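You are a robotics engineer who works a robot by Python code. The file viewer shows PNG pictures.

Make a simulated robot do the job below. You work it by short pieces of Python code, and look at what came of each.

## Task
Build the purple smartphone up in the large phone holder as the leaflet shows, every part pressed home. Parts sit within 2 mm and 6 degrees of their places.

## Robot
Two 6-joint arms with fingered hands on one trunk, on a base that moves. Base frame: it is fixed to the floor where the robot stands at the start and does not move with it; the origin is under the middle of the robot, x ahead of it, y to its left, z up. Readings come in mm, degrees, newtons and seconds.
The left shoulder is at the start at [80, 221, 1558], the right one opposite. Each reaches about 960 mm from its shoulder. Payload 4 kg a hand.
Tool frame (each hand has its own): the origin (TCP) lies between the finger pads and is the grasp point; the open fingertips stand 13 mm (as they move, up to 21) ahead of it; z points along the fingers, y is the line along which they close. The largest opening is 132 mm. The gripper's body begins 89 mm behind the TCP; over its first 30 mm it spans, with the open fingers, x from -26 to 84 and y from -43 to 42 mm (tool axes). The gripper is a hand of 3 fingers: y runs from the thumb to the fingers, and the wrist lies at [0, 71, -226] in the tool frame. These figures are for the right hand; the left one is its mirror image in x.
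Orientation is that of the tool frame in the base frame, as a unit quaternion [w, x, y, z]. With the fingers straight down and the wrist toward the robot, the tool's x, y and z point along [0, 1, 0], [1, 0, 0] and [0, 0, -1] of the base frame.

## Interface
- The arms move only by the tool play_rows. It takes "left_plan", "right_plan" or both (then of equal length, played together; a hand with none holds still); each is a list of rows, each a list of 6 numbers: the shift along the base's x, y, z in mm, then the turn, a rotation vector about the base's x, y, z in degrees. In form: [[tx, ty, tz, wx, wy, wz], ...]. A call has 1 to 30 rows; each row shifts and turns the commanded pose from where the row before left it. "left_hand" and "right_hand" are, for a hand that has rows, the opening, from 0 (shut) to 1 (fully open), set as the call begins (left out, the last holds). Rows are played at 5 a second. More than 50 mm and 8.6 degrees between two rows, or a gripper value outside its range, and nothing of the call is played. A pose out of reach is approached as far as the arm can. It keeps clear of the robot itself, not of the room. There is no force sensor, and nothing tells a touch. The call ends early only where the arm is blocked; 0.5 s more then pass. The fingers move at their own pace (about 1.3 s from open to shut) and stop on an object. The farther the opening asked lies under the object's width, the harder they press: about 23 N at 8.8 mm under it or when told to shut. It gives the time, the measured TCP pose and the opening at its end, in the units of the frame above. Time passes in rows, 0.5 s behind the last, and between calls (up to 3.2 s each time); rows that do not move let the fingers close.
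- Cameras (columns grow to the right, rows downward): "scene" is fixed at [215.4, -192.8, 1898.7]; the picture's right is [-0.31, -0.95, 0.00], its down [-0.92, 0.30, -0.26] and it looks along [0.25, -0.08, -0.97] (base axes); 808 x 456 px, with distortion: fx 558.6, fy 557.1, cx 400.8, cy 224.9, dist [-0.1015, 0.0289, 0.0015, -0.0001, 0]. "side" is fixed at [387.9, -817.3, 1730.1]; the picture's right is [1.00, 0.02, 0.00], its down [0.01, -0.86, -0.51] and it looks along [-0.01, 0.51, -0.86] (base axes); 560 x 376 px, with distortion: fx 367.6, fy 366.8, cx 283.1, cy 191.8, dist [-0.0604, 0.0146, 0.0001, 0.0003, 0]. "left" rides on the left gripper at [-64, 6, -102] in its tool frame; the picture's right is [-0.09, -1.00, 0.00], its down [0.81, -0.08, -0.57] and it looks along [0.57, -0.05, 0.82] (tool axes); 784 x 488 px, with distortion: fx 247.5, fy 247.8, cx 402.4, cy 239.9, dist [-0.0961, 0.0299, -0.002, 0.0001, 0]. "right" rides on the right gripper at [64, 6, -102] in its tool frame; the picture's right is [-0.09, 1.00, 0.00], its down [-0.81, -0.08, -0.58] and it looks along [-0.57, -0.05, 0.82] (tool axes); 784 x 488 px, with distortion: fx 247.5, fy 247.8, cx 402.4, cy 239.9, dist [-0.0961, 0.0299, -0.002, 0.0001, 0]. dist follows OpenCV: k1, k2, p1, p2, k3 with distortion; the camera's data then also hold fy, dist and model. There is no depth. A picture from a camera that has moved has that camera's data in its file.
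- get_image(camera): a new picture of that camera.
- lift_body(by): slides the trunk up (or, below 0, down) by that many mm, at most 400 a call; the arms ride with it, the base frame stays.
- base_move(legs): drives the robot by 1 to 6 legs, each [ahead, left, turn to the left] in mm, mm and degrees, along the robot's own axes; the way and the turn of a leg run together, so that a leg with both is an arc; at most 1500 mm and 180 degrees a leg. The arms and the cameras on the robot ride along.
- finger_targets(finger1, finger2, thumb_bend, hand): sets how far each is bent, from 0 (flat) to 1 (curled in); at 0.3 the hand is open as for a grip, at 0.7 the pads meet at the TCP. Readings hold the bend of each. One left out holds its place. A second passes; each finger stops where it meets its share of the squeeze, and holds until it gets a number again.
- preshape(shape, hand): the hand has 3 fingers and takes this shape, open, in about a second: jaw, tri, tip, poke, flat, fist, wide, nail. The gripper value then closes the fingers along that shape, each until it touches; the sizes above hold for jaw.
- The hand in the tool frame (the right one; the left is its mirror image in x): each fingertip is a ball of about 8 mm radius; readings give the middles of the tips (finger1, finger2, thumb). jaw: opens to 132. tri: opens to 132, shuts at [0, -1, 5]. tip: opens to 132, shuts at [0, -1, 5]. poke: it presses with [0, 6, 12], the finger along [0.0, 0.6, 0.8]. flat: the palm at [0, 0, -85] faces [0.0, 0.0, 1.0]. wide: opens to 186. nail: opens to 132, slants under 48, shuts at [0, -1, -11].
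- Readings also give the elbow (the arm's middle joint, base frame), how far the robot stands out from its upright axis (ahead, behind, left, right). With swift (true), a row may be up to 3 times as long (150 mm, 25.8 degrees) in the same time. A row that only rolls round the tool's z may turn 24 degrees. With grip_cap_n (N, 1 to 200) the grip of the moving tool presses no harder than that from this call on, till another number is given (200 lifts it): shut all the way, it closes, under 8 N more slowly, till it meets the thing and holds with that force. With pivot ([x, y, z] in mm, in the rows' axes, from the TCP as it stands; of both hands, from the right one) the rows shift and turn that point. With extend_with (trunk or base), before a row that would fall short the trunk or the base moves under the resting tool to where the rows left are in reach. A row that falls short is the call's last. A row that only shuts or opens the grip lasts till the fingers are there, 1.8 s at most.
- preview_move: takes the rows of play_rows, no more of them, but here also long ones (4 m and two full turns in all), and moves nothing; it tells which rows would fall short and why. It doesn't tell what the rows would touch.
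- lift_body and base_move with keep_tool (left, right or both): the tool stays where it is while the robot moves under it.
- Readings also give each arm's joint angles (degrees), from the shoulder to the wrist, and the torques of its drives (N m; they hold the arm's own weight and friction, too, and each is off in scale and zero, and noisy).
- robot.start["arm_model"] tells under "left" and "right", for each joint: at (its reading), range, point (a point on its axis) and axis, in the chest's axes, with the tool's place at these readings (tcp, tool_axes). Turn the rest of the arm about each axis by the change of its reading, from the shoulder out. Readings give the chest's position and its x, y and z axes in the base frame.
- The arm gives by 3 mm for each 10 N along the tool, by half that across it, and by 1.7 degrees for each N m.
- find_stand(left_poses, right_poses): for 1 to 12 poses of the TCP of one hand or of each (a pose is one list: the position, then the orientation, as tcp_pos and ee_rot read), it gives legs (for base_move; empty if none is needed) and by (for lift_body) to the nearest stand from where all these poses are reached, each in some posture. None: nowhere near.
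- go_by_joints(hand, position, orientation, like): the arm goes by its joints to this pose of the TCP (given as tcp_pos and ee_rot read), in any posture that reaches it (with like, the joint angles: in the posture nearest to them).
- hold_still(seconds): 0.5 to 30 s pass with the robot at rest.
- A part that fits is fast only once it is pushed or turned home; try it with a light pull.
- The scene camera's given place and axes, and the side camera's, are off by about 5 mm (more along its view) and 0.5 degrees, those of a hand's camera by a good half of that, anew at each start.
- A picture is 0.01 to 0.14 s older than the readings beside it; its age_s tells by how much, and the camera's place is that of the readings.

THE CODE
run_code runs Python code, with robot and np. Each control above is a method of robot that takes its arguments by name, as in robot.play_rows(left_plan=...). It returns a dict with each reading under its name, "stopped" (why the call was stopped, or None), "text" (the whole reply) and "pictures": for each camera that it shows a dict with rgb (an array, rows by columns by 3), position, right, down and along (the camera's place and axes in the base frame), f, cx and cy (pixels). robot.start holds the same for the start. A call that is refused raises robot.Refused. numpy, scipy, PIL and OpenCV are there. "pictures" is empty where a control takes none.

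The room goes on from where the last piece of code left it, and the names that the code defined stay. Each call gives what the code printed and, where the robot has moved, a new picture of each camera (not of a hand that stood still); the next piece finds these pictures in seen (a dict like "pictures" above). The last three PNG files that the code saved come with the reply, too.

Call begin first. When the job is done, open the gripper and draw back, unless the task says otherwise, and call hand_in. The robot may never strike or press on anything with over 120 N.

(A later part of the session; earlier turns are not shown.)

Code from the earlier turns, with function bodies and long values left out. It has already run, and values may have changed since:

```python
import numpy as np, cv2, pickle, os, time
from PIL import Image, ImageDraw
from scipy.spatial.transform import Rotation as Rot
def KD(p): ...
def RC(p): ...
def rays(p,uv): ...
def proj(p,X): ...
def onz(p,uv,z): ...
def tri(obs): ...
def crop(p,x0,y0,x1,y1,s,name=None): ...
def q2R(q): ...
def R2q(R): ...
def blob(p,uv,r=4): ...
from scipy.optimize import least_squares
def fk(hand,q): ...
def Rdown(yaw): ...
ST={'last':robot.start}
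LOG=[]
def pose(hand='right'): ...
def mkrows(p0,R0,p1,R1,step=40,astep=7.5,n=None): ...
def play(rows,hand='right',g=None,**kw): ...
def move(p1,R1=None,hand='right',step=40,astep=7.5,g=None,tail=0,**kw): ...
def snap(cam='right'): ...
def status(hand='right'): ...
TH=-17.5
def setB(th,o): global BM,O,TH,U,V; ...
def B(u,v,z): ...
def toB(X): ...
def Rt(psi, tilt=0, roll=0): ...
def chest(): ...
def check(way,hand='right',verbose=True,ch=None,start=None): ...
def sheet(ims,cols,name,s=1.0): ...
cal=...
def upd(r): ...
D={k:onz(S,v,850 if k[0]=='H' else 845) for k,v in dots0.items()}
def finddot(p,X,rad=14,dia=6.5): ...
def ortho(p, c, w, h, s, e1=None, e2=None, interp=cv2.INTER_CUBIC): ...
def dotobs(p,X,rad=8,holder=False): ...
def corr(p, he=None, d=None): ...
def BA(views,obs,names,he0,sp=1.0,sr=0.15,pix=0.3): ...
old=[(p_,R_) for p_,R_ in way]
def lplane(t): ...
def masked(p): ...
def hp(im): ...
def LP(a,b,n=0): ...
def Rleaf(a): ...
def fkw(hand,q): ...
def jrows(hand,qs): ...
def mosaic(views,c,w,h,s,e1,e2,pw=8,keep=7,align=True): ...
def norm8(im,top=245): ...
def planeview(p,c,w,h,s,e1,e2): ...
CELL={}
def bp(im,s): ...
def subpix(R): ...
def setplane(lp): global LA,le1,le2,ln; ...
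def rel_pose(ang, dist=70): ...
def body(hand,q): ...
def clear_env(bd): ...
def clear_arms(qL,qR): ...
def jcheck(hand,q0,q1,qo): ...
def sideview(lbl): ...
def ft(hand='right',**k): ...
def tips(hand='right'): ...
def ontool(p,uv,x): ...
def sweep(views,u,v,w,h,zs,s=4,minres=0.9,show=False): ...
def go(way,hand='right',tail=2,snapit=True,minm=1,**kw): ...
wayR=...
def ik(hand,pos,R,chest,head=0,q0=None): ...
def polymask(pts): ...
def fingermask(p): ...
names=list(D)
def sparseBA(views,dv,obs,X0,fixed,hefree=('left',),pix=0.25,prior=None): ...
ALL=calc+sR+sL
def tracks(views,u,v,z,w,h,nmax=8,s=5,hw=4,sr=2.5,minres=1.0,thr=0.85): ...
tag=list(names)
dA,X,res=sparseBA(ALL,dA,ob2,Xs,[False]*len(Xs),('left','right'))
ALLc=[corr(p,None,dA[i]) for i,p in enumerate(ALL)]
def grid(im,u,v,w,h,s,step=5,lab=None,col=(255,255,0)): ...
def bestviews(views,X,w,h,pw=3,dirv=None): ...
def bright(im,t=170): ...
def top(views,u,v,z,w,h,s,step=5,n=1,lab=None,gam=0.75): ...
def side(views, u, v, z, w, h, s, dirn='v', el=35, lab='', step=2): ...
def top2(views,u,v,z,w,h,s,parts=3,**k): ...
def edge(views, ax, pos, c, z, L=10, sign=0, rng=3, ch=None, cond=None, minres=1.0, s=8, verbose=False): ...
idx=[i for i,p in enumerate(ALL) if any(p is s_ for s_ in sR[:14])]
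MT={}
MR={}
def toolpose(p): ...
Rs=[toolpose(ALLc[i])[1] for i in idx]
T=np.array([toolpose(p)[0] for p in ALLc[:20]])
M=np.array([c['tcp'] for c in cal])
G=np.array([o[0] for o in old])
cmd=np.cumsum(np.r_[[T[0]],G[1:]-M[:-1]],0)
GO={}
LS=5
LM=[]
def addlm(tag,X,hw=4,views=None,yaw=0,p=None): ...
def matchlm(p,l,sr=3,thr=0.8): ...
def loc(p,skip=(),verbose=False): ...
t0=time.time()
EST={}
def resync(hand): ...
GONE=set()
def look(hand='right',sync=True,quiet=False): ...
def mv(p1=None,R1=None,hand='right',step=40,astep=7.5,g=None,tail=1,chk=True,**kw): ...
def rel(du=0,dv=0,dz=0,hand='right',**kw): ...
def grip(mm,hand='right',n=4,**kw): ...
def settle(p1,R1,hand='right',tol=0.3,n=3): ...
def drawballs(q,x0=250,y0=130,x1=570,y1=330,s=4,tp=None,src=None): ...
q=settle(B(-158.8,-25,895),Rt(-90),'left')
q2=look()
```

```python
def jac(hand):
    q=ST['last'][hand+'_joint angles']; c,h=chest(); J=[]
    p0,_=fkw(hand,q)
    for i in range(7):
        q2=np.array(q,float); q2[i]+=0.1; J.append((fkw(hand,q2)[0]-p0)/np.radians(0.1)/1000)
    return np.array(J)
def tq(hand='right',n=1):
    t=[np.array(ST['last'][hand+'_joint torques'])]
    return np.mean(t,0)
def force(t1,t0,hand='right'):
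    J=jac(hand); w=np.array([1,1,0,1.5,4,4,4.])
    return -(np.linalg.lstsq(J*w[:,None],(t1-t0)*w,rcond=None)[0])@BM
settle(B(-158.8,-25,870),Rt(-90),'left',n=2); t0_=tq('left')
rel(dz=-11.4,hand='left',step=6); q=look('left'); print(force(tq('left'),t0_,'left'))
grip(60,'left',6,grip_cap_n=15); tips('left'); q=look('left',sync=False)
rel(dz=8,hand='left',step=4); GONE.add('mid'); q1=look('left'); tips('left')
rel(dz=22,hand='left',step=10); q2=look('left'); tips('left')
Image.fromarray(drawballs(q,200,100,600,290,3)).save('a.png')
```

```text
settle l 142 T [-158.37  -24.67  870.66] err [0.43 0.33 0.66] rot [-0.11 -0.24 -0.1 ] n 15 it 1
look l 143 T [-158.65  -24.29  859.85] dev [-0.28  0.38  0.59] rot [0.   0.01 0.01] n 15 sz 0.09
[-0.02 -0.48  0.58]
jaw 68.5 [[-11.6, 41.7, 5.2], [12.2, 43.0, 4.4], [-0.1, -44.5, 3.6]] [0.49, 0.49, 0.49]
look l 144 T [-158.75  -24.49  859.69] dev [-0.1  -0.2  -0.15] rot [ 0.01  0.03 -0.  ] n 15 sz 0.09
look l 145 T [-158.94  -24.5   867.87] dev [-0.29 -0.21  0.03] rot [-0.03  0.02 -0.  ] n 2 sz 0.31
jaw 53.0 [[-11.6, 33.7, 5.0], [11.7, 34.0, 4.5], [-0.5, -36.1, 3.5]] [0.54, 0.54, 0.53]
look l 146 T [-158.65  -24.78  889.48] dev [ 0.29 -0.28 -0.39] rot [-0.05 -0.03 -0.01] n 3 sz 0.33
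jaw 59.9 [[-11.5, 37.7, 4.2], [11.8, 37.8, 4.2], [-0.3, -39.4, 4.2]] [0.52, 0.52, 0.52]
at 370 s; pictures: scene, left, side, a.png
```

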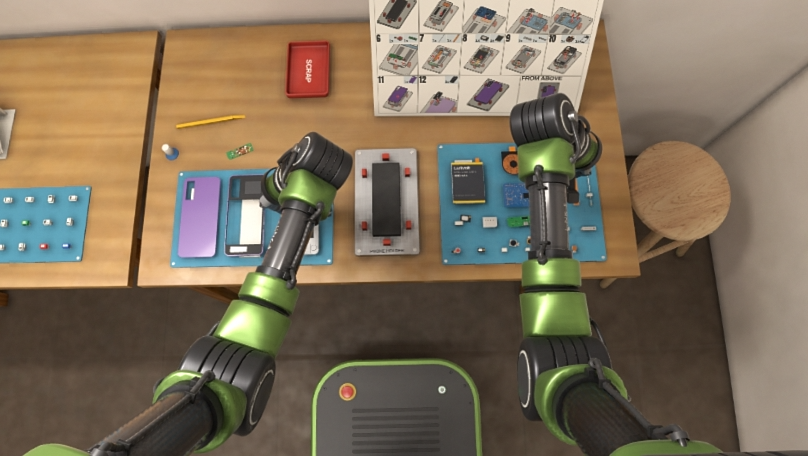

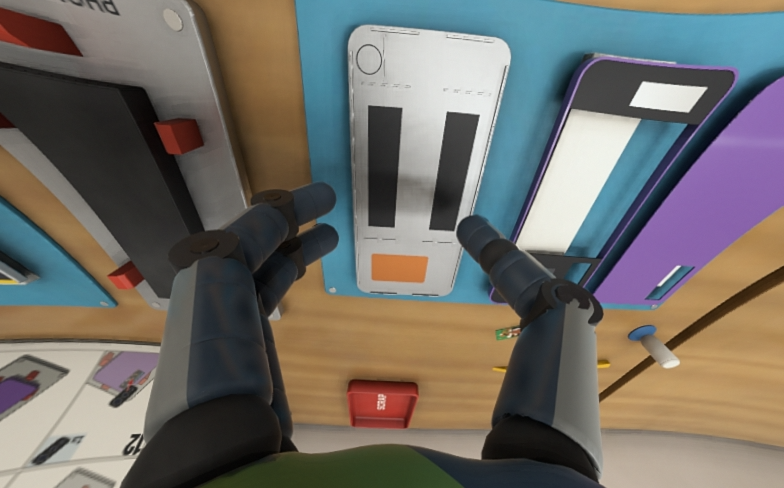

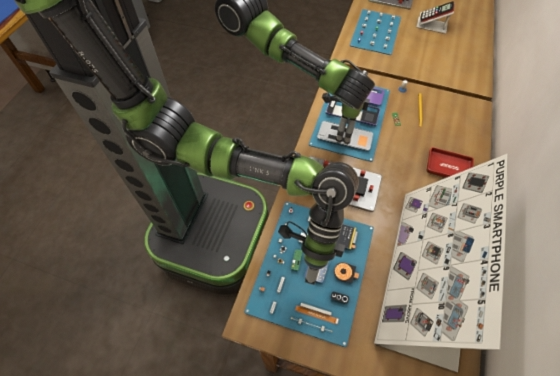

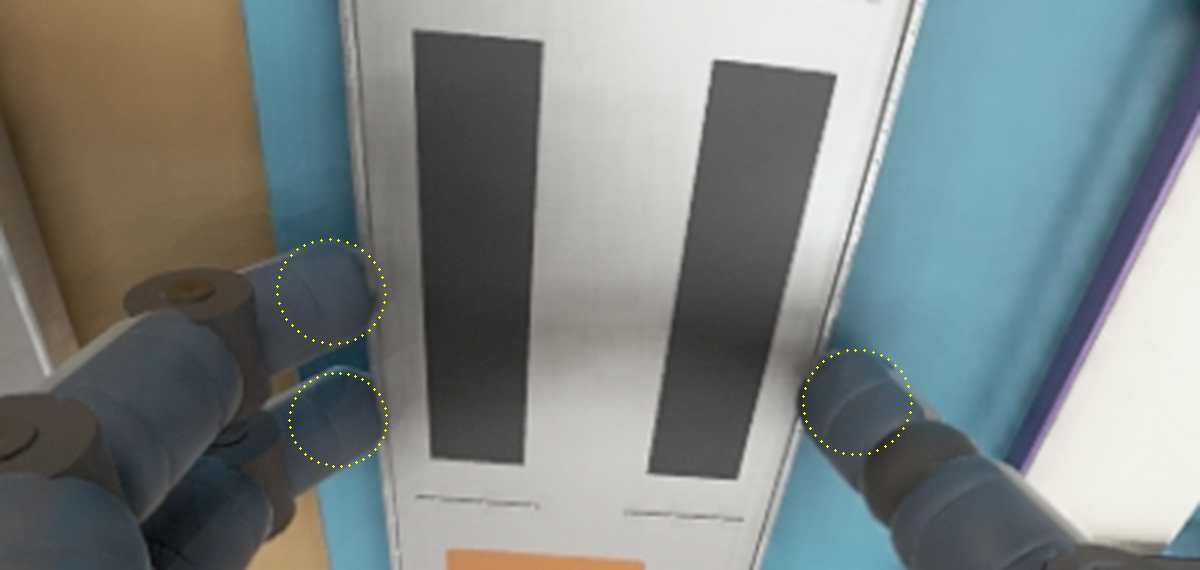

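```python
def fitpart(views,feats,pose0,dof=(0,1,5),sr=3,verbose=True):
    # feats: list of landmark dicts in survey frame; pose0: (Rp,tp) mapping survey->now ; dof indices of (u,v,z,ru,rv,rz)
    Rp,tp=pose0; c=np.mean([l['X'] for l in feats],0)
    for it in range(2):
        ob=[]
        for p in views:
            for l in feats:
                m=dict(l,X=Rp@l['X']+tp,e1=Rp@l['e1'],e2=Rp@l['e2']); o=matchlm(p,m,sr if it==0 else 1.6,0.75)
                if o is not None: ob.append((p,m['X'],o))
        if len(ob)<2: print('fit failed',len(ob)); return Rp,tp
        cc=Rp@c+tp
        def tf(x):
            y=np.zeros(6); y[list(dof)]=x; return Rot.from_rotvec(np.radians(BM@y[3:])).as_matrix(),BM@y[:3]
        def f(x):
            Rd,td=tf(x); return np.concatenate([proj(p,Rd@(X_-cc)+cc+td)-o for p,X_,o in ob])
        so=least_squares(f,np.zeros(len(dof)),loss='cauchy',f_scale=0.5); Rd,td=tf(so.x)
        Rp,tp=Rd@Rp,Rd@(tp-cc)+cc+td
    if verbose: print('  fit n',len(ob),'res',round(float(np.median(np.abs(so.fun))),2))
    return Rp,tp
def feats(t): return [l for l in LM if l['tag']==t]
def shift(du,dv,dz=0,yaw=0,c=None):
    Rz=Rot.from_euler('z',yaw,degrees=True).as_matrix(); c=np.zeros(3) if c is None else c
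    return Rz,c-Rz@c+U*du+V*dv+[0,0,dz]
def show(ps,c,lab=''):
    print(lab,'centre',toB(ps[0]@c+ps[1]),'rot',np.degrees(Rot.from_matrix(ps[0]).as_rotvec())@BM)
cmid=B(-158.8,-25.0,854.95)
ALL6=(0,1,2,3,4,5)
ps=fitpart([q],feats('mid'),shift(0,0),ALL6); show(ps,cmid,'at grip')
ps1=fitpart([q1],feats('mid'),shift(-6,0),ALL6,sr=6); show(ps1,cmid,'at +8')
ps2=fitpart([q2],feats('mid'),shift(-6,0),ALL6,sr=6); show(ps2,cmid,'now')
Image.fromarray(drawballs(q1,200,100,600,290,3)).save('a.png')
```

```text
fit n 13 res 0.04
at grip centre [-158.77  -25.    854.95] rot [-0.08 -0.27 -0.11]
  fit n 12 res 0.05
at +8 centre [-168.55  -25.23  855.31] rot [-0.18 -2.24  1.29]
  fit n 12 res 0.04
now centre [-168.2   -25.09  854.88] rot [-0.25  0.11  1.3 ]
at 370 s; pictures: a.png
```

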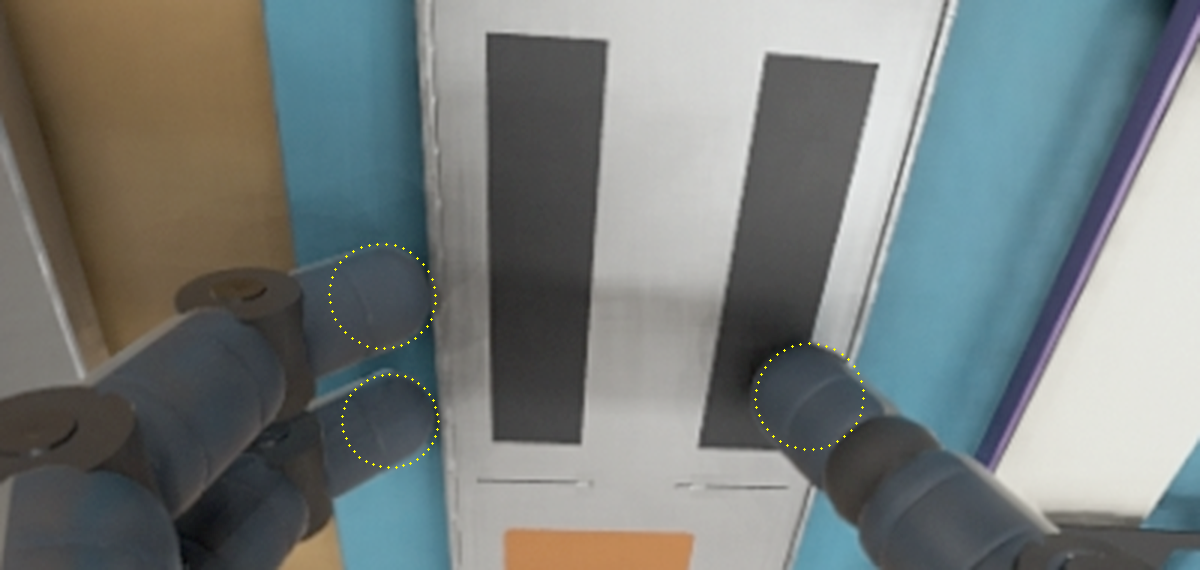

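```python
def relm(t,ps):
    for l in LM:
        if l['tag']==t: l['X']=ps[0]@l['X']+ps[1]; l['e1']=ps[0]@l['e1']; l['e2']=ps[0]@l['e2']
ps2=fitpart([q2],feats('mid'),shift(-9.4,0,0,1.3,cmid),(0,1,5)); show(ps2,cmid); relm('mid',ps2); cmid=ps2[0]@cmid+ps2[1]; GONE.discard('mid'); ymid=1.3
grip(84,'left',5)
c=toB(cmid)
settle(B(c[0],c[1],868),Rt(-90+ymid),'left',n=2); t0_=tq('left')
rel(dz=-8,hand='left',step=5); q=look('left')
mv(B(c[0],c[1],857.4),Rt(-90+ymid),'left',tail=2); q=look('left',sync=False); print(force(tq('left'),t0_,'left'))
grip(69,'left',6,grip_cap_n=10); tips('left'); q=look('left',sync=False); show(fitpart([q],feats('mid'),shift(0,0),ALL6),cmid)
GONE.add('mid')
for dz in (2,0,0):
    rel(dz=dz,hand='left',step=1,tail=4); q1=look('left',sync=False); tips('left'); show(fitpart([q1],feats('mid'),shift(0,0,1.5),ALL6),cmid)
```

```text
fit n 12 res 0.08
 centre [-168.2   -25.12  854.95] rot [0.   0.   1.29]
settle l 148 T [-167.61  -25.18  867.6 ] err [ 0.59 -0.06 -0.4 ] rot [ 0.04  0.28 -0.07] n 15 it 1
look l 149 T [-167.83  -24.96  859.56] dev [-0.21  0.22 -0.05] rot [0.04 0.03 0.01] n 15 sz 0.09
look l 150 T [-168.5   -24.97  858.32] dev [-0.3   0.16  0.92] rot [ 0.02 -0.31 -0.04] n 15 sz 0.09
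[ 0.15 -0.29  2.42]
jaw 70.7 [[-12.0, 42.8, 5.4], [12.8, 43.7, 4.9], [-0.2, -45.6, 4.3]] [0.49, 0.49, 0.48]
look l 151 T [-168.17  -24.96  858.47] dev [0.03 0.16 1.07] rot [ 0.01 -0.48  0.14] n 14 sz 0.09
  fit n 13 res 0.07
 centre [-168.16  -25.11  854.95] rot [-0.08 -0.08 -0.1 ]
look l 152 T [-167.71  -24.84  859.38] dev [ 0.49  0.29 -0.02] rot [-0.1  -0.26 -0.08] n 2 sz 0.30
jaw 70.8 [[-12.0, 42.8, 5.4], [12.8, 43.7, 4.9], [-0.2, -45.6, 4.3]] [0.49, 0.49, 0.48]
  fit n 13 res 0.08
 centre [-167.82  -25.    855.69] rot [ 0.13  0.24 -0.36]
look l 153 T [-167.67  -24.84  859.5 ] dev [0.54 0.29 0.1 ] rot [-0.09 -0.27 -0.07] n 2 sz 0.30
jaw 70.8 [[-12.0, 42.8, 5.4], [12.8, 43.7, 4.9], [-0.2, -45.6, 4.3]] [0.49, 0.49, 0.48]
  fit n 13 res 0.08
 centre [-167.77  -24.99  855.8 ] rot [ 0.14  0.22 -0.35]
look l 154 T [-167.71  -24.82  859.43] dev [0.5  0.3  0.03] rot [-0.09 -0.27 -0.06] n 2 sz 0.30
jaw 70.8 [[-12.0, 42.8, 5.4], [12.8, 43.7, 4.9], [-0.2, -45.6, 4.3]] [0.49, 0.49, 0.48]
  fit n 13 res 0.08
 centre [-167.81  -24.98  855.74] rot [ 0.14  0.21 -0.34]
at 380 s; pictures: scene, left, side
```

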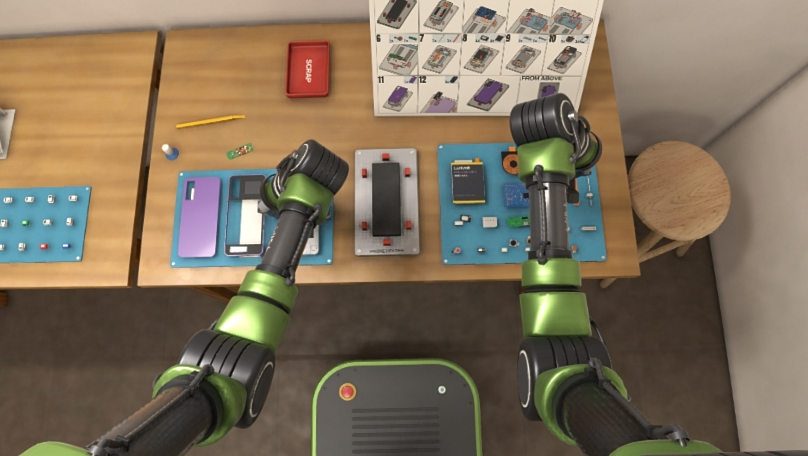

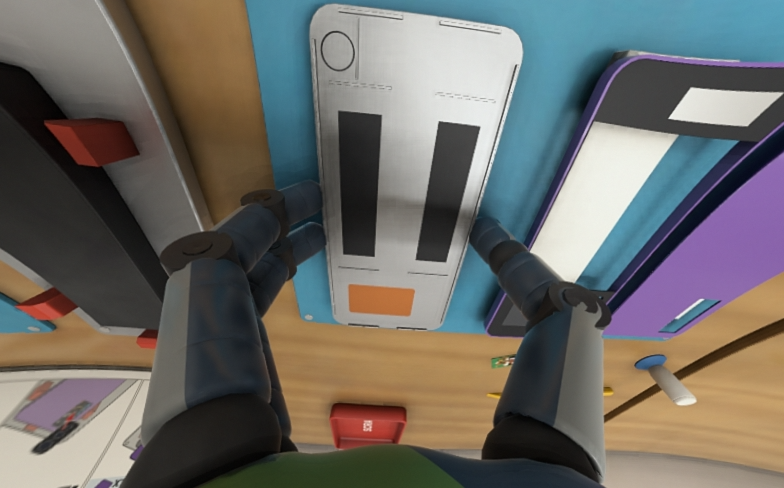

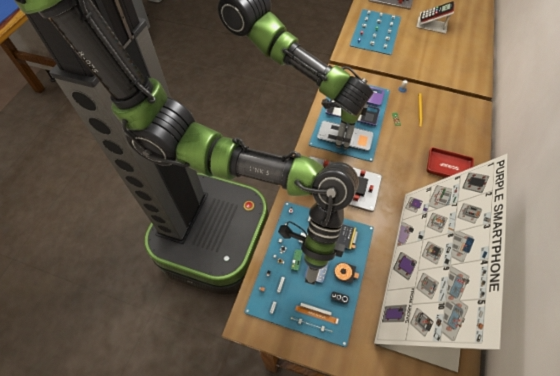

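```python
def inhand(q,ps):
    # part transform (survey->world) expressed in the tool frame
    return q['R'].T@ps[0], q['R'].T@(ps[1]-q['T'])
def fromhand(T,R,ih): return R@ih[0], R@ih[1]+T
def handfor(ps,ih):
    R=ps[0]@ih[0].T; return ps[1]-R@ih[1],R
ih=inhand(q1,fitpart([q1],feats('mid'),shift(0,0,1.5),ALL6))
rel(dz=36,hand='left',step=8); tips('left')
mv(B(0.45,0,895),Rt(-90),'left',step=25); q=look('left'); tips('left')
ps=fitpart([q],feats('mid'),fromhand(q['T'],q['R'],ih),ALL6); show(ps,cmid); ih2=inhand(q,ps)
print('in hand',ih[0]@cmid+ih[1],ih2[0]@cmid+ih2[1])
```

```text
fit n 13 res 0.08
jaw 70.8 [[-12.0, 42.8, 5.4], [12.8, 43.7, 4.9], [-0.2, -45.6, 4.3]] [0.49, 0.49, 0.48]
look l 155 T [  0.88  -1.59 895.66] dev [ 0.43 -1.59  0.66] rot [-0.04 -0.34  0.28] n 10 sz 0.32
jaw 70.8 [[-12.0, 42.8, 5.4], [12.8, 43.7, 4.9], [-0.2, -45.6, 4.3]] [0.49, 0.49, 0.48]
  fit n 13 res 0.08
 centre [  0.77  -1.69 891.88] rot [ 0.2   0.14 -1.35]
in hand [-0.15 -0.13  3.69] [-0.1  -0.14  3.78]
at 384 s; pictures: scene, left, side
```

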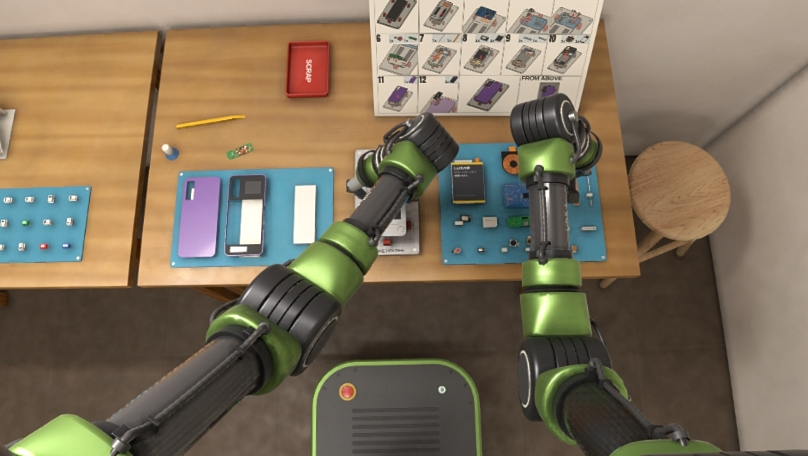

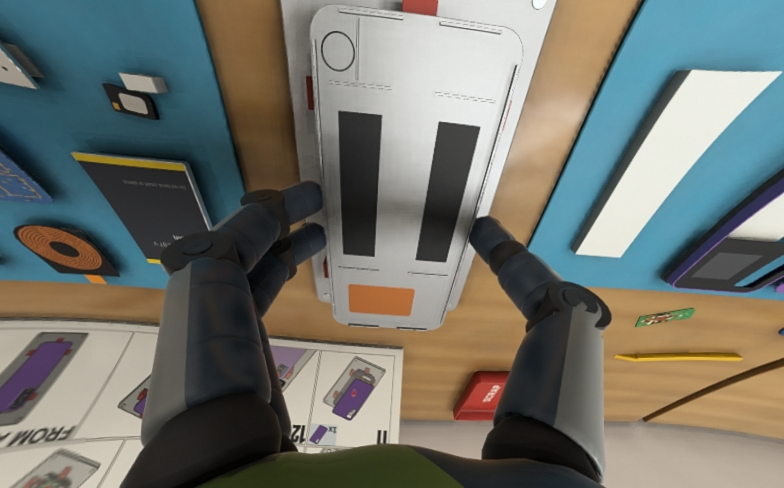

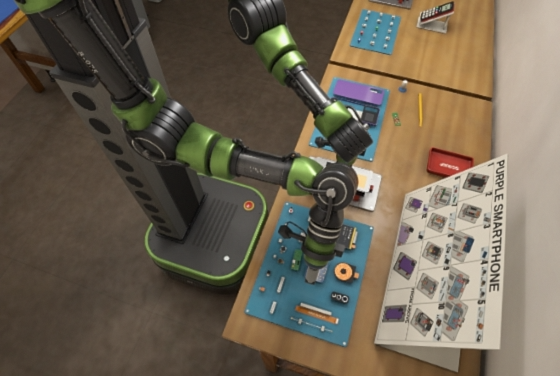

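```python
upd(robot.preshape(shape='wide',hand='right'))
mv(B(280,0,940),Rt(0,0,-28)); mv(B(200,-20,915),Rt(-90)); qr=look()
print(clear_arms(ST['last']['left_joint angles'],ST['last']['right_joint angles']))
ih=ih2
def tgt(c,yaw0,u,v,z,yaw=0):
    Rz=Rot.from_euler('z',yaw-yaw0,degrees=True).as_matrix(); return Rz,B(u,v,z)-Rz@c
Th,Rh=handfor(tgt(cmid,1.29,0.45,0,873),ih)
q=settle(Th,Rh,'left',n=2); qr=look()
g=fromhand(q['T'],q['R'],ih)
show(fitpart([q],feats('mid'),g,ALL6),cmid,'left'); show(fitpart([qr],feats('mid'),g,ALL6),cmid,'right');show(fitpart([q,qr],feats('mid'),g,ALL6),cmid,'both')
```

```text
look r 156 T [200.43 -19.75 915.95] dev [0.43 0.25 0.95] rot [-0.05  0.3  -0.04] n 33 sz 0.07
19.0122089115048
settle l 158 T [  0.73  -0.35 876.96] err [ 0.18 -0.47  0.18] rot [0.2  0.17 0.02] n 6 it 1
look r 159 T [200.39 -19.76 915.98] dev [-0.04 -0.01  0.03] rot [0.08 0.05 0.06] n 34 sz 0.07
  fit n 13 res 0.09
left centre [  0.62  -0.44 873.16] rot [ 0.21  0.19 -1.28]
  fit n 7 res 0.13
right centre [  0.25   0.   872.91] rot [ 0.02  0.1  -1.15]
  fit n 20 res 0.26
both centre [  0.56  -0.35 873.21] rot [ 0.28  0.08 -1.24]
at 393 s; pictures: scene, right, left, side
```

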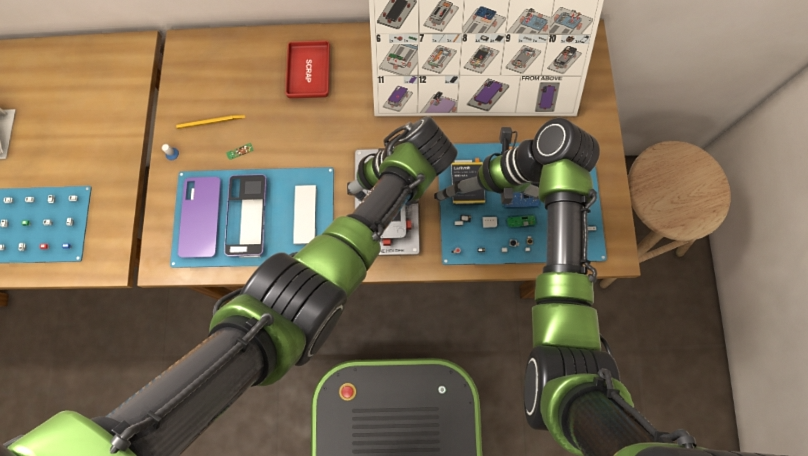

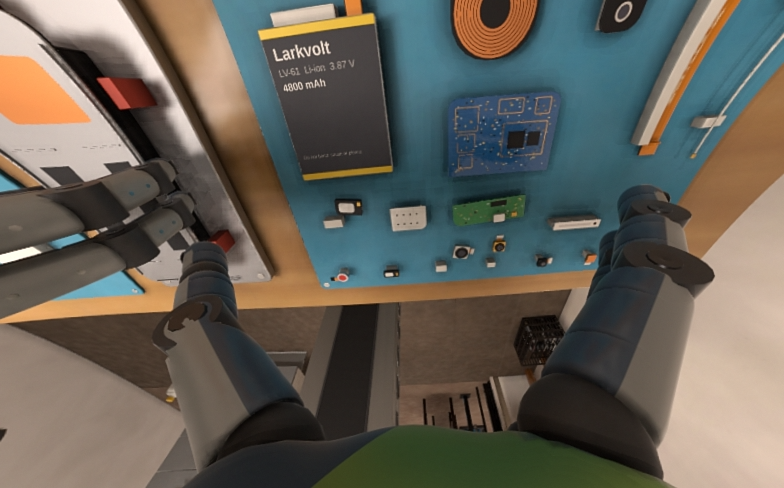

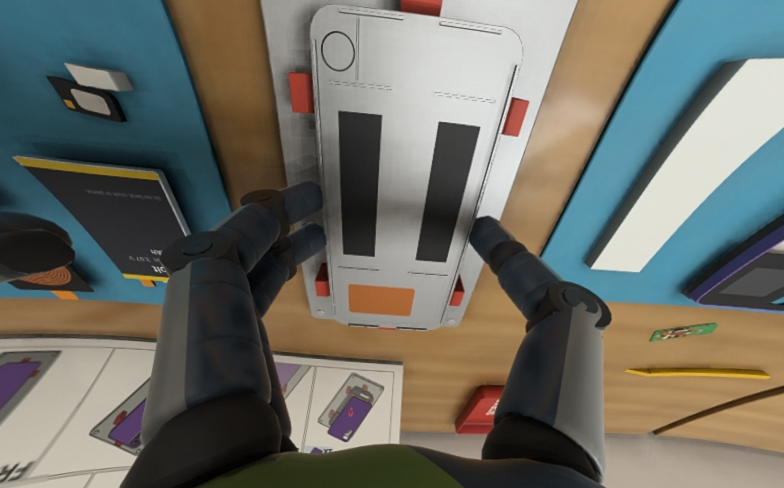

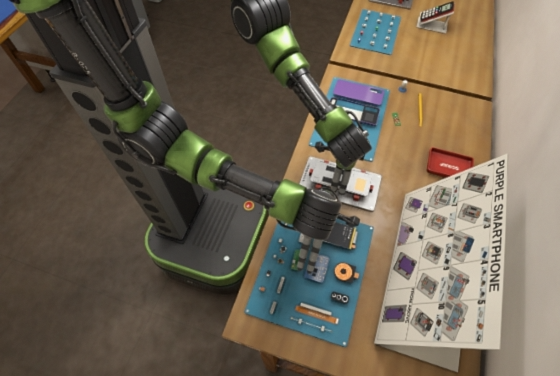

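```python
t0_=tq('left')
for i,dz in enumerate((-4.5,-1.5,-1,-0.7)):
    rel(0,0.25 if i==0 else 0,dz,hand='left',step=1.5,tail=2); q=look('left',sync=False,quiet=True); qr=look(quiet=True); g=fromhand(q['T'],q['R'],ih)
    F=force(tq('left'),t0_,'left')
    print('cmd',toB(EST['left'][0]),'T',toB(q['T']),'F',F); show(fitpart([qr,q],feats('mid'),g,ALL6,verbose=False),cmid)
    if F[2]>4: break
```

```text
cmd [  0.73  -0.1  872.46] T [  0.2   -0.04 872.28] F [ 0.02 -0.43  0.75]
 centre [  0.06  -0.06 868.67] rot [ 0.01  0.35 -1.23]
cmd [  0.73  -0.1  870.96] T [  0.16   0.25 871.68] F [-0.06 -0.8   1.57]
 centre [  0.08   0.11 868.37] rot [-0.03  0.63 -1.28]
cmd [  0.73  -0.1  869.96] T [  0.35   0.17 871.24] F [ 0.1  -1.25  2.66]
 centre [  0.31  -0.06 868.17] rot [ 0.2   0.91 -1.07]
cmd [  0.73  -0.1  869.26] T [  0.47   0.45 870.87] F [ 0.52 -1.25  3.18]
 centre [  0.44   0.15 867.84] rot [ 0.45  0.44 -1.17]
at 396 s; pictures: scene, left, side
```

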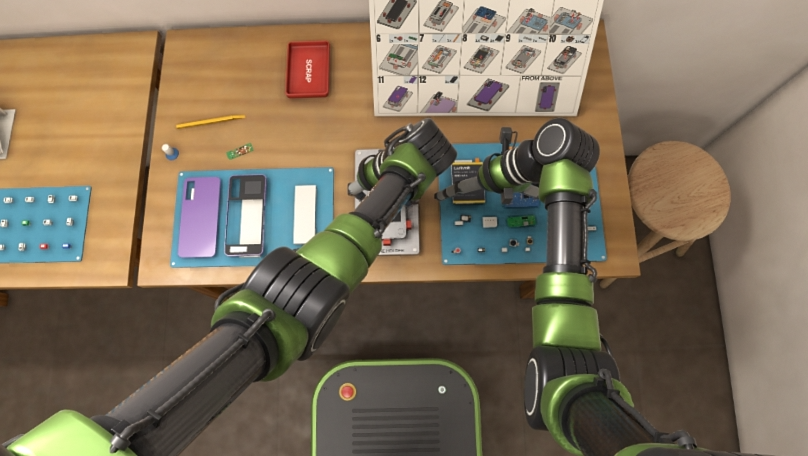

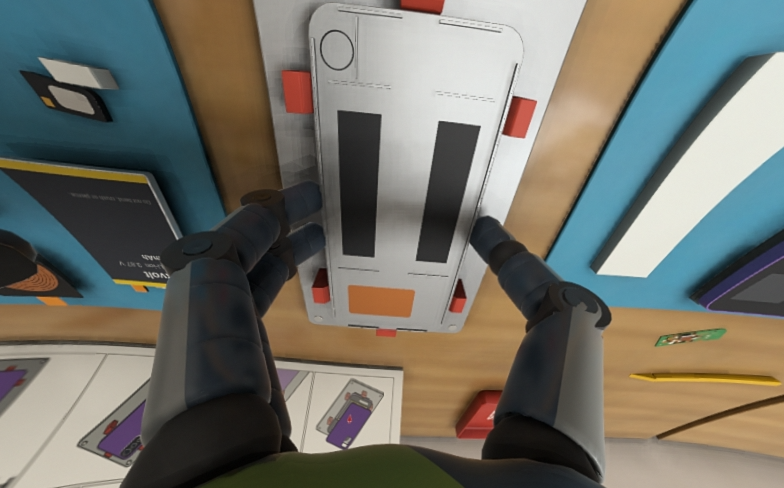

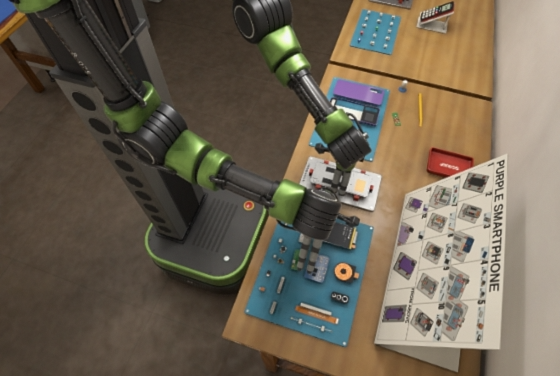

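```python
for i in range(5):
    rel(0,0,-1,hand='left',step=1.5,tail=2); q=look('left',sync=False,quiet=True); qr=look(quiet=True); g=fromhand(q['T'],q['R'],ih)
    F=force(tq('left'),t0_,'left'); ps=fitpart([qr,q],feats('mid'),g,ALL6,verbose=False)
    print('cmd',toB(EST['left'][0]),'T',toB(q['T']),'F',F,ST['last']['left_finger_gap']); show(ps,cmid)
    if F[2]>9 or (ps[0]@cmid+ps[1])[2]<866.2: break
```

```text
cmd [  0.73  -0.1  868.26] T [  0.62   0.47 870.  ] F [-0.18 -1.49  4.69] 70.8
 centre [  0.51   0.05 867.77] rot [ 0.47  0.39 -1.13]
cmd [  0.73  -0.1  867.26] T [  0.6    0.29 867.48] F [-0.01 -0.86  2.35] 70.3
 centre [  0.57   0.01 867.6 ] rot [ 0.48  0.13 -1.27]
cmd [  0.73  -0.1  866.26] T [  0.52   0.05 866.42] F [0.14 0.15 1.58] 69.8
 centre [  0.36  -0.22 867.01] rot [-0.3   0.19 -1.28]
cmd [  0.73  -0.1  865.26] T [  0.57  -0.08 865.37] F [-0.13 -0.48  1.66] 69.8
 centre [  0.48  -0.37 867.19] rot [ 0.1   0.31 -1.21]
cmd [  0.73  -0.1  864.26] T [  0.43   0.21 864.6 ] F [-0.3  -0.53  1.76] 69.5
 centre [  0.45  -0.26 867.  ] rot [-0.15  0.33 -1.25]
at 401 s; pictures: scene, left, side
```

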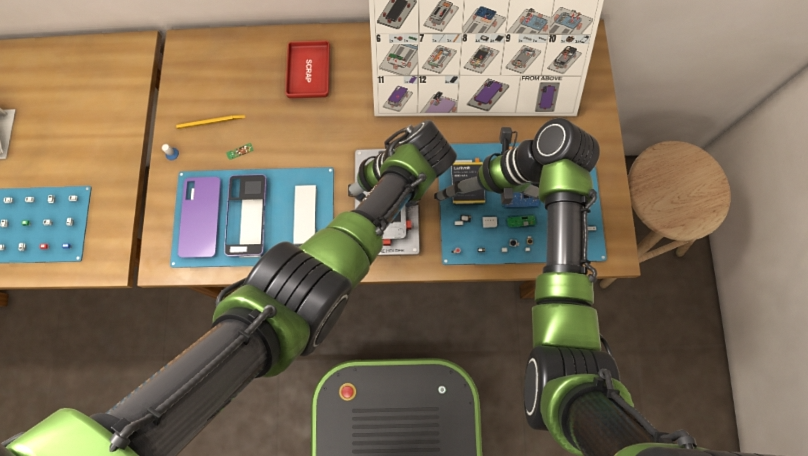

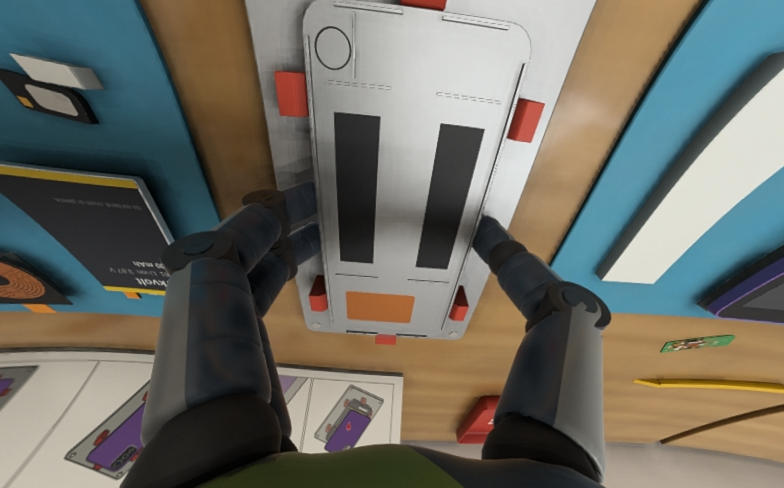

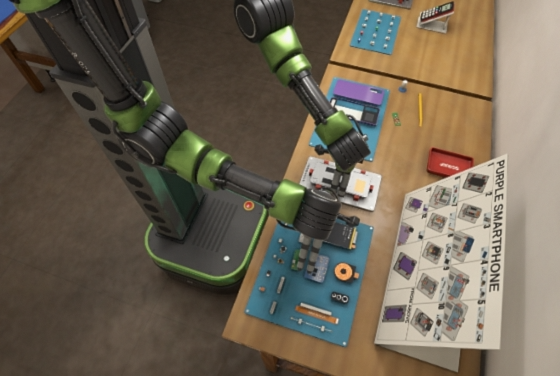

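```python
grip(88,'left',5); rel(dz=25,hand='left',step=10); q=look('left'); qr=look(quiet=True)
ps=fitpart([qr,q],feats('mid'),ps,ALL6); show(ps,cmid,'released')
grip(30,'left',6); tips('left')
mv(B(0.45,0,885),Rt(-90),'left',step=10,tail=2); q=look('left'); t0_=tq('left')
for i in range(9):
    rel(0,0,-1.5 if i else -3,hand='left',step=1.5,tail=1); q=look('left',sync=False,quiet=True); qr=look(quiet=True)
    F=force(tq('left'),t0_,'left'); ps=fitpart([qr,q],feats('mid'),ps,ALL6,verbose=False)
    print('cmd %.1f T %.1f'%(EST['left'][0][2],q['T'][2]),'F',F,end=' '); show(ps,cmid)
    if F[2]>18: break
mv(B(0.45,0,900),None,'left',step=8,tail=2); q=look('left'); qr=look(quiet=True); ps=fitpart([qr,q],feats('mid'),ps,ALL6); show(ps,cmid,'after')
```

```text
look l 178 T [  0.42  -0.03 889.15] dev [-0.31  0.08 -0.1 ] rot [-0.15 -0.14  0.03] n 6 sz 0.31
  fit n 21 res 0.35
released centre [  0.8   -0.11 866.93] rot [-0.04  0.16 -1.23]
jaw 29.5 [[-12.8, 23.2, 5.2], [11.9, 23.1, 6.0], [-0.3, -23.5, 3.8]] [0.61, 0.61, 0.61]
look l 180 T [ -0.39  -0.08 885.57] dev [-0.84 -0.08  0.57] rot [-0.2  -0.3  -0.17] n 16 sz 0.22
cmd 882.6 T 882.6 F [-0.6   0.22 -0.22]  centre [  0.61  -0.07 866.81] rot [-0.13 -0.08 -1.35]
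cmd 881.1 T 881.9 F [-0.35 -1.13  2.96]  centre [  0.46   0.07 866.75] rot [-0.05 -0.03 -1.45]
cmd 879.6 T 881.8 F [ 0.26 -1.98  6.95]  centre [  0.45   0.07 866.77] rot [-0.06  0.   -1.42]
cmd 878.1 T 881.8 F [ 0.55 -3.82 10.43]  centre [  0.69  -0.31 866.89] rot [-0.11  0.01 -1.4 ]
cmd 876.6 T 881.8 F [ 0.24 -4.08 12.2 ]  centre [  0.74  -0.29 866.85] rot [-0.1   0.02 -1.39]
cmd 875.1 T 881.6 F [-1.29 -4.81 18.23]  centre [  0.73  -0.24 866.9 ] rot [-0.1   0.03 -1.44]
look l 193 T [  0.58  -0.01 899.99] dev [ 0.13 -0.01 -0.01] rot [ 0.04 -0.03  0.02] n 14 sz 0.25
  fit n 19 res 0.19
after centre [  0.81  -0.33 866.93] rot [-0.11  0.01 -1.33]
at 413 s; pictures: scene, left, side
```

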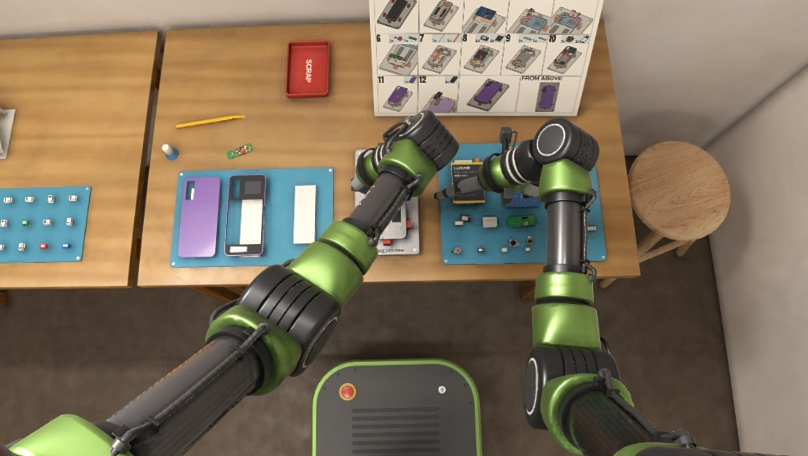

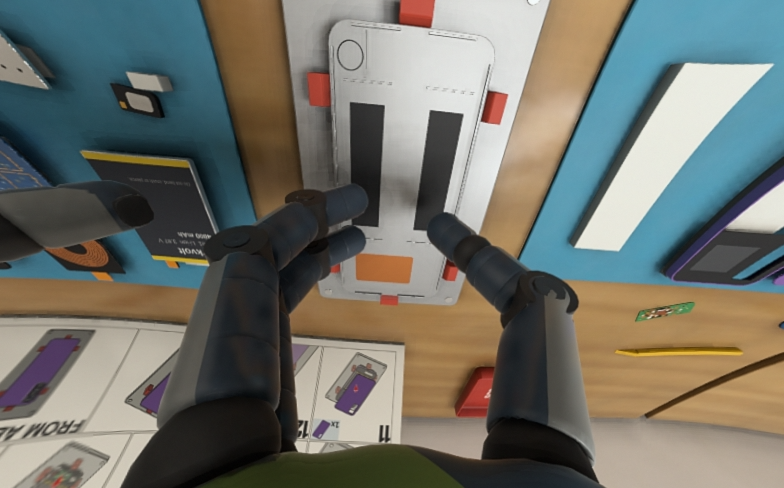

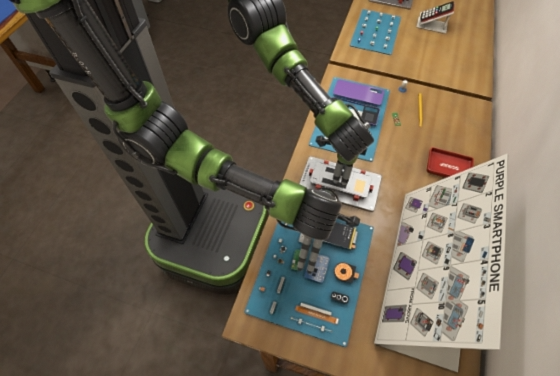

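```python
vs=[loc(LOG[i],GONE) for i in (155,157,158,178,193)]
grip(88,'left',5); mv(B(0.45,0,870.3),Rt(-90),'left',step=8,tail=2); q=look('left'); 
grip(69,'left',6,grip_cap_n=10); t0_=tq('left'); tips('left')
for i in range(3):
    rel(0,0,0.8,hand='left',tail=2); q=look('left',sync=False,quiet=True); qr=look(quiet=True)
    F=force(tq('left'),t0_,'left'); ps=fitpart([qr,q],feats('mid'),ps,ALL6,verbose=False)
    print('cmd %.1f T %.1f'%(EST['left'][0][2],q['T'][2]),'F',F,end=' '); show(ps,cmid)
rel(0,0,-2.4,hand='left'); grip(88,'left',5); rel(dz=35,hand='left',step=10)
upd(robot.preshape(shape='wide',hand='left'))
hv=[]
for w in ((0,30,900),(-30,-30,900),(-120,0,900),(-220,0,900)):
    mv(B(*w),Rt(-90),'left',tail=2); hv.append(look('left'))
nb=[1,0,-1]
print('rest',edge(vs+hv,'u',-177,-25,852,30,1,ch=nb,cond=lambda s:s>-0.03,rng=5,minres=.7),edge(vs+hv,'u',-140,-25,852,30,-1,ch=nb,cond=lambda s:s<0.03,rng=5,minres=.7))
print('rest2',edge(ALLc,'u',368,25,852,30,-1,ch=[0,0,1],cond=lambda s:s<0.03),edge(ALLc,'u',360,25,852,30,1,ch=nb,cond=lambda s:s>-0.03))
```

```text
look l 195 T [  1.21   0.47 869.75] dev [ 0.76  0.47 -0.55] rot [-0.25  0.22 -0.26] n 6 sz 0.27
jaw 71.0 [[-12.4, 43.3, 4.9], [11.9, 43.3, 4.6], [-0.3, -45.0, 4.2]] [0.49, 0.49, 0.48]
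cmd 870.6 T 870.3 F [-0.67  1.   -1.75]  centre [  0.91  -0.4  866.93] rot [ 0.01  0.01 -1.32]
cmd 871.4 T 870.5 F [ 0.07  0.1  -2.9 ]  centre [  0.9   -0.4  866.93] rot [ 0.05  0.04 -1.32]
cmd 872.2 T 871.9 F [ 0.69  1.27 -3.72]  centre [  0.7   -0.32 867.12] rot [-0.1  -0.   -1.43]
look l 202 T [ -1.44  29.6  901.23] dev [-1.44 -0.4   1.23] rot [ 0.09  0.12 -0.13] n 12 sz 0.12
look l 203 T [-29.17 -28.79 899.08] dev [ 0.83  1.21 -0.92] rot [0.22 0.13 0.35] n 16 sz 0.11
look l 204 T [-118.93   -1.21  899.74] dev [ 1.07 -1.21 -0.26] rot [-0.01 -0.51 -0.17] n 6 sz 0.28
look l 205 T [-220.26   -0.19  900.42] dev [-0.26 -0.19  0.42] rot [-0.05 -0.01 -0.26] n 2 sz 0.37
rest (-179.62, 851.87, 8, 0.1) (np.float64(-138.47), None, 1)
rest2 (368.15, 851.8, 8, 0.03) (np.float64(361.03), None, 5)
at 431 s; pictures: scene, left, side
```

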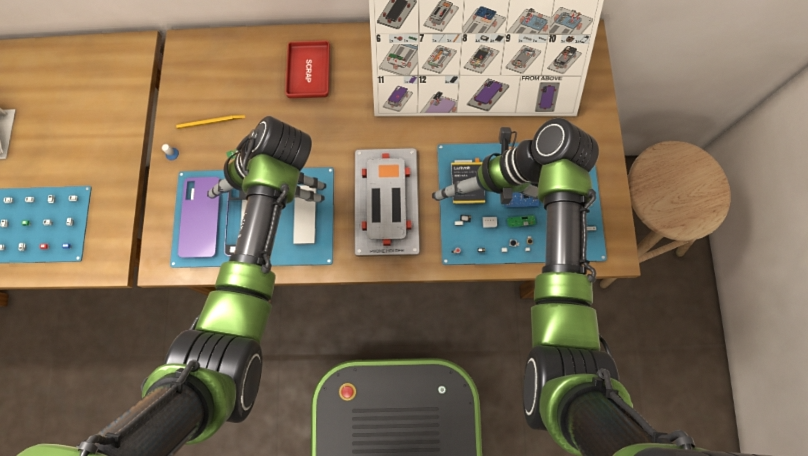

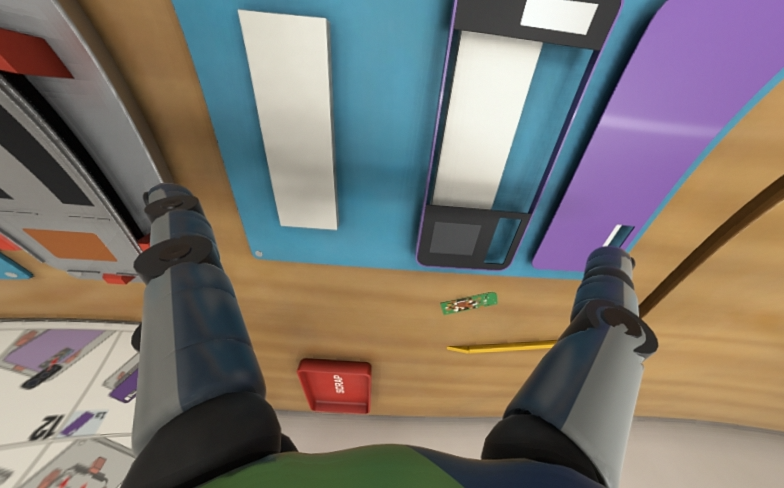

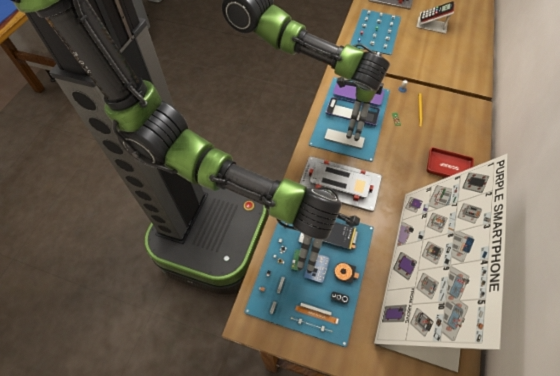

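```python
for w,R_ in (((60,0,905),Rt(-90)),((0,20,900),Rt(-90)),((0,-70,900),Rt(-90)),((0,-20,920),Rt(-135)),((0,-20,930),Rt(-90))):
    mv(B(*w),R_,tail=2); hv.append(look(quiet=True))
ps=fitpart(hv[-5:],feats('mid'),ps,ALL6); show(ps,cmid)
# joint BA of recent views with chassis landmarks free
vv=hv[:3]+hv[-5:]; ob=[]; Xs=[]; fx=[]
for k,Xd in D.items():
    o=[(i,dotobs(p,Xd,8,k[0]=='H')) for i,p in enumerate(vv)]; o=[(i,len(Xs),x[0]) for i,x in o if x is not None]
    if o and k not in('Lnl','Lfl'): ob+=o; Xs.append(Xd); fx.append(True)
relm('mid',ps); cmid=ps[0]@cmid+ps[1]; GONE.discard('mid'); ml=[]
for l in LM:
    o=[(i,matchlm(p,l,1.6)) for i,p in enumerate(vv)]; o=[(i,len(Xs),x) for i,x in o if x is not None]
    if o:
        if l['tag']=='mid': ml.append((l,len(Xs)))
        ob+=o; Xs.append(l['X']); fx.append(l['tag']!='mid')
d_,X_,res=sparseBA(vv,np.array([p['d'] for p in vv]),ob,Xs,fx,())
print(np.array([(X_[j]-l['X'])@BM for l,j in ml]).mean(0),np.median(np.abs(res)),toB(cmid))
def margins(pos,psi,sh,hand='right'):
    c=B(sh[0],sh[1],sh[2]); best=(-99,None)
    for s_ in (1,-1):
        q0=[0,15,0,70,-35*s_,-80,-130*s_] if abs(psi)>100 else [0,15,0,70,-35*np.sign(psi),-100,-psi*.9]
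        q,e,m=ik(hand,pos,Rt(psi),c,TH,q0)
        if e<1 and m>best[0]: best=(round(m),int(q[6]),int(q[3]))
    return best
for sh in ((0,-525,1558),(0,-525,1587),(0,-525,1490),(110,-500,1558),(110,-500,1500),(110,-480,1558)):
    print(sh,[(psi,[margins(B(*p_),psi,sh) for p_ in ((265,5,858),(0,54,880),(262,-48,858),(-6,-68,880))]) for psi in (0,180)])
```

```text
fit n 58 res 0.08
 centre [  0.71  -0.19 866.9 ] rot [-0.09  0.06 -1.39]
[ 0.03 -0.03 -0.09] 0.0374394283704174 [  0.71  -0.19 866.9 ]
(0, -525, 1558) [(0, [(10, -4, 32), (-99, None), (1, -5, 55), (4, 27, 52)]), (180, [(3, 169, 75), (32, -140, 58), (3, 168, 85), (39, -132, 81)])]
(0, -525, 1587) [(0, [(-99, None), (-99, None), (8, -5, 44), (11, 25, 41)]), (180, [(4, 168, 68), (36, -135, 49), (5, 167, 78), (43, -129, 74)])]
(0, -525, 1490) [(0, [(-7, -5, 57), (-99, None), (-12, -6, 72), (-9, 32, 68)]), (180, [(1, 171, 90), (25, -146, 73), (2, 170, 98), (33, -138, 94)])]
(110, -500, 1558) [(0, [(5, 7, 44), (-99, None), (0, 9, 61), (14, 35, 35)]), (180, [(7, -164, 80), (43, -122, 44), (11, -161, 88), (55, -117, 70)])]
(110, -500, 1500) [(0, [(-8, 8, 62), (-99, None), (-11, 10, 75), (1, 42, 55)]), (180, [(5, -166, 91), (41, -130, 61), (8, -163, 99), (48, -123, 82)])]
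(110, -480, 1558) [(0, [(3, 7, 51), (-99, None), (-2, 9, 66), (11, 38, 43)]), (180, [(8, -163, 83), (49, -122, 50), (12, -159, 90), (55, -115, 72)])]
at 440 s; pictures: scene, right, side
```

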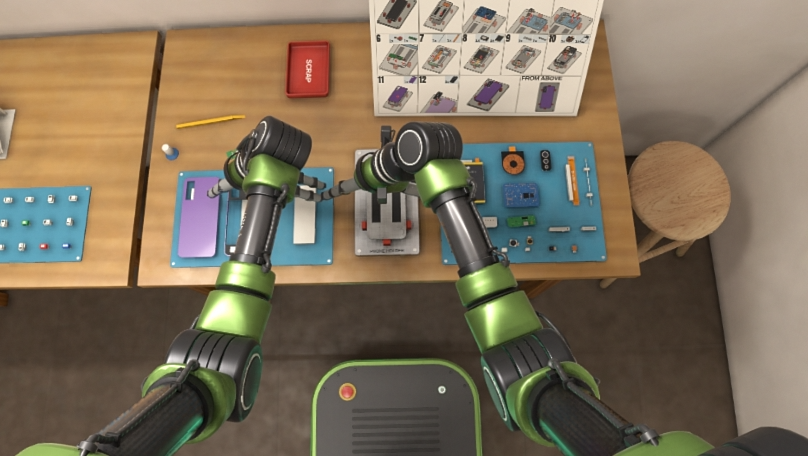

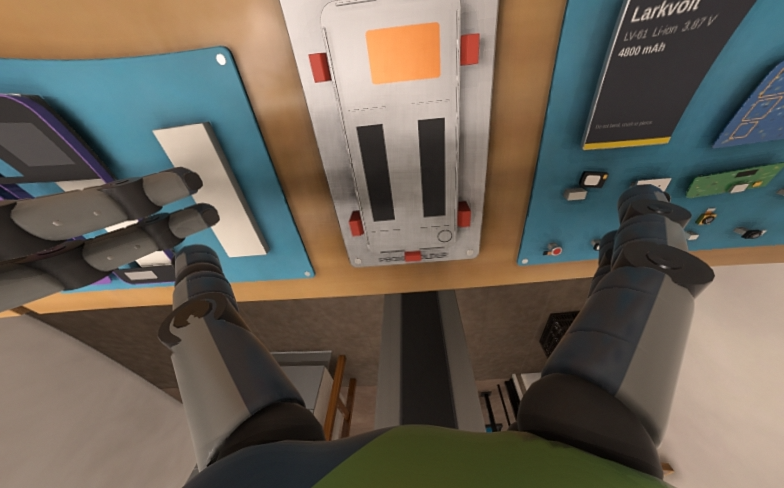

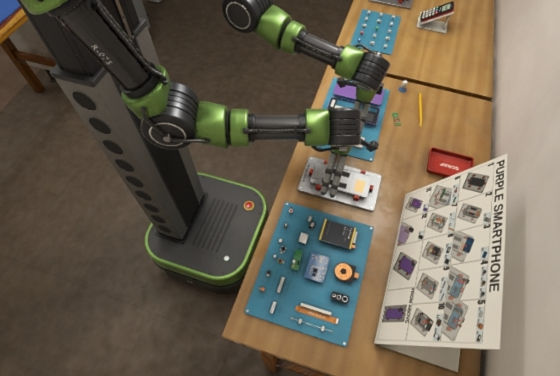

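```python
for l,j in ml: l['X']=X_[j]
HC=np.array([0.72,-0.2])
def ringfit(im,x,y,rx,ry):
    g=cv2.GaussianBlur(im.mean(2).astype(np.float32),(0,0),1.2); th=np.linspace(0,2*np.pi,48,endpoint=False)
    from scipy.ndimage import map_coordinates
    best=min(((map_coordinates(g,[y+dy+ry*k*np.sin(th),x+dx+rx*k*np.cos(th)],order=1).mean(),x+dx,y+dy) for dx in np.arange(-7,7.1,.5) for dy in np.arange(-7,7.1,.5) for k in (0.9,1,1.1)))
    return best[1:]
f9=1/0.9
seeds={7:[(1151-774,266),(1431-774,362),(901-774,663),(1183-774,761)],8:[(1143-774,264),(1421-774,359),(897-774,653),(1175-774,749)],9:[(369,264),(645,360),(122,654),(399,749)],10:[None,(1405-774,386),(910-774,663),(1171-774,754)],2:[None,(636,376),(132,659),(399,752)]}
dotuv=np.array([(-53.05,100.65),(53.05,100.65),(-53.05,-100.65),(53.05,-100.65)])+[0.33,0]
def lproj(c,P_):
    s,ph,e,x0,y0=c; P_=np.array(P_,float); ph,e=np.radians(ph),np.radians(e)
    a=P_[...,0]*np.cos(ph)+P_[...,1]*np.sin(ph); b=-P_[...,0]*np.sin(ph)+P_[...,1]*np.cos(ph)
    return np.stack([x0+s*a,y0-s*(b*np.sin(e)+(P_[...,2]-866.85)*np.cos(e))],-1)
LC={}
for k,sd in seeds.items():
    o=[(np.r_[dotuv[i],850.95],ringfit(CELL[k],x[0]*f9,x[1]*f9,11,9)) for i,x in enumerate(sd) if x]
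    so=least_squares(lambda c:np.concatenate([lproj(c,P_)-uv for P_,uv in o]),[3,25,50,430,540]); LC[k]=so.x; print(k,so.x,so.fun.round(1))
def lortho(k,u,v,z,w,h,s,step=5):
    W,H=int(w*s),int(h*s); a=u+(np.arange(W)-(W-1)/2)/s; b=v-(np.arange(H)-(H-1)/2)/s
    P_=np.stack(np.broadcast_arrays(a[None,:],b[:,None],z),-1); uv=lproj(LC[k],P_).astype(np.float32)
    return grid(cv2.remap(CELL[k],uv[...,0],uv[...,1],cv2.INTER_CUBIC),u,v,w,h,s,step,'cell %d z%g'%(k,z),col=(0,120,0))
sheet([top2(hv[-5:],0,0,867,100,180,5.2,lab='chassis'),lortho(7,0,0,868,100,180,5.2),lortho(9,0,0,869,100,180,5.2)],3,'a.png')
```

```text
7 [  3.33  24.88  47.73 431.74 533.53] [ 1.1 -3.1 -2.9  4.2 -2.7 -1.6  4.6  0.5]
8 [  3.2   25.1   48.   427.32 529.  ] [ 0.2 -0.2 -0.3  0.3 -0.2  0.   0.3 -0.1]
9 [  3.2   25.11  48.03 425.81 529.83] [ 0.2  0.  -0.1 -0.1 -0.1  0.3 -0.  -0.2]
10 [  3.01  25.04  48.04 425.56 551.52] [ 0.1 -0.1  0.1  0.3 -0.2 -0.2]
2 [  3.07  25.15  48.18 430.27 535.37] [ 0. -0.  0.  0. -0. -0.]
at 440 s; pictures: a.png
```

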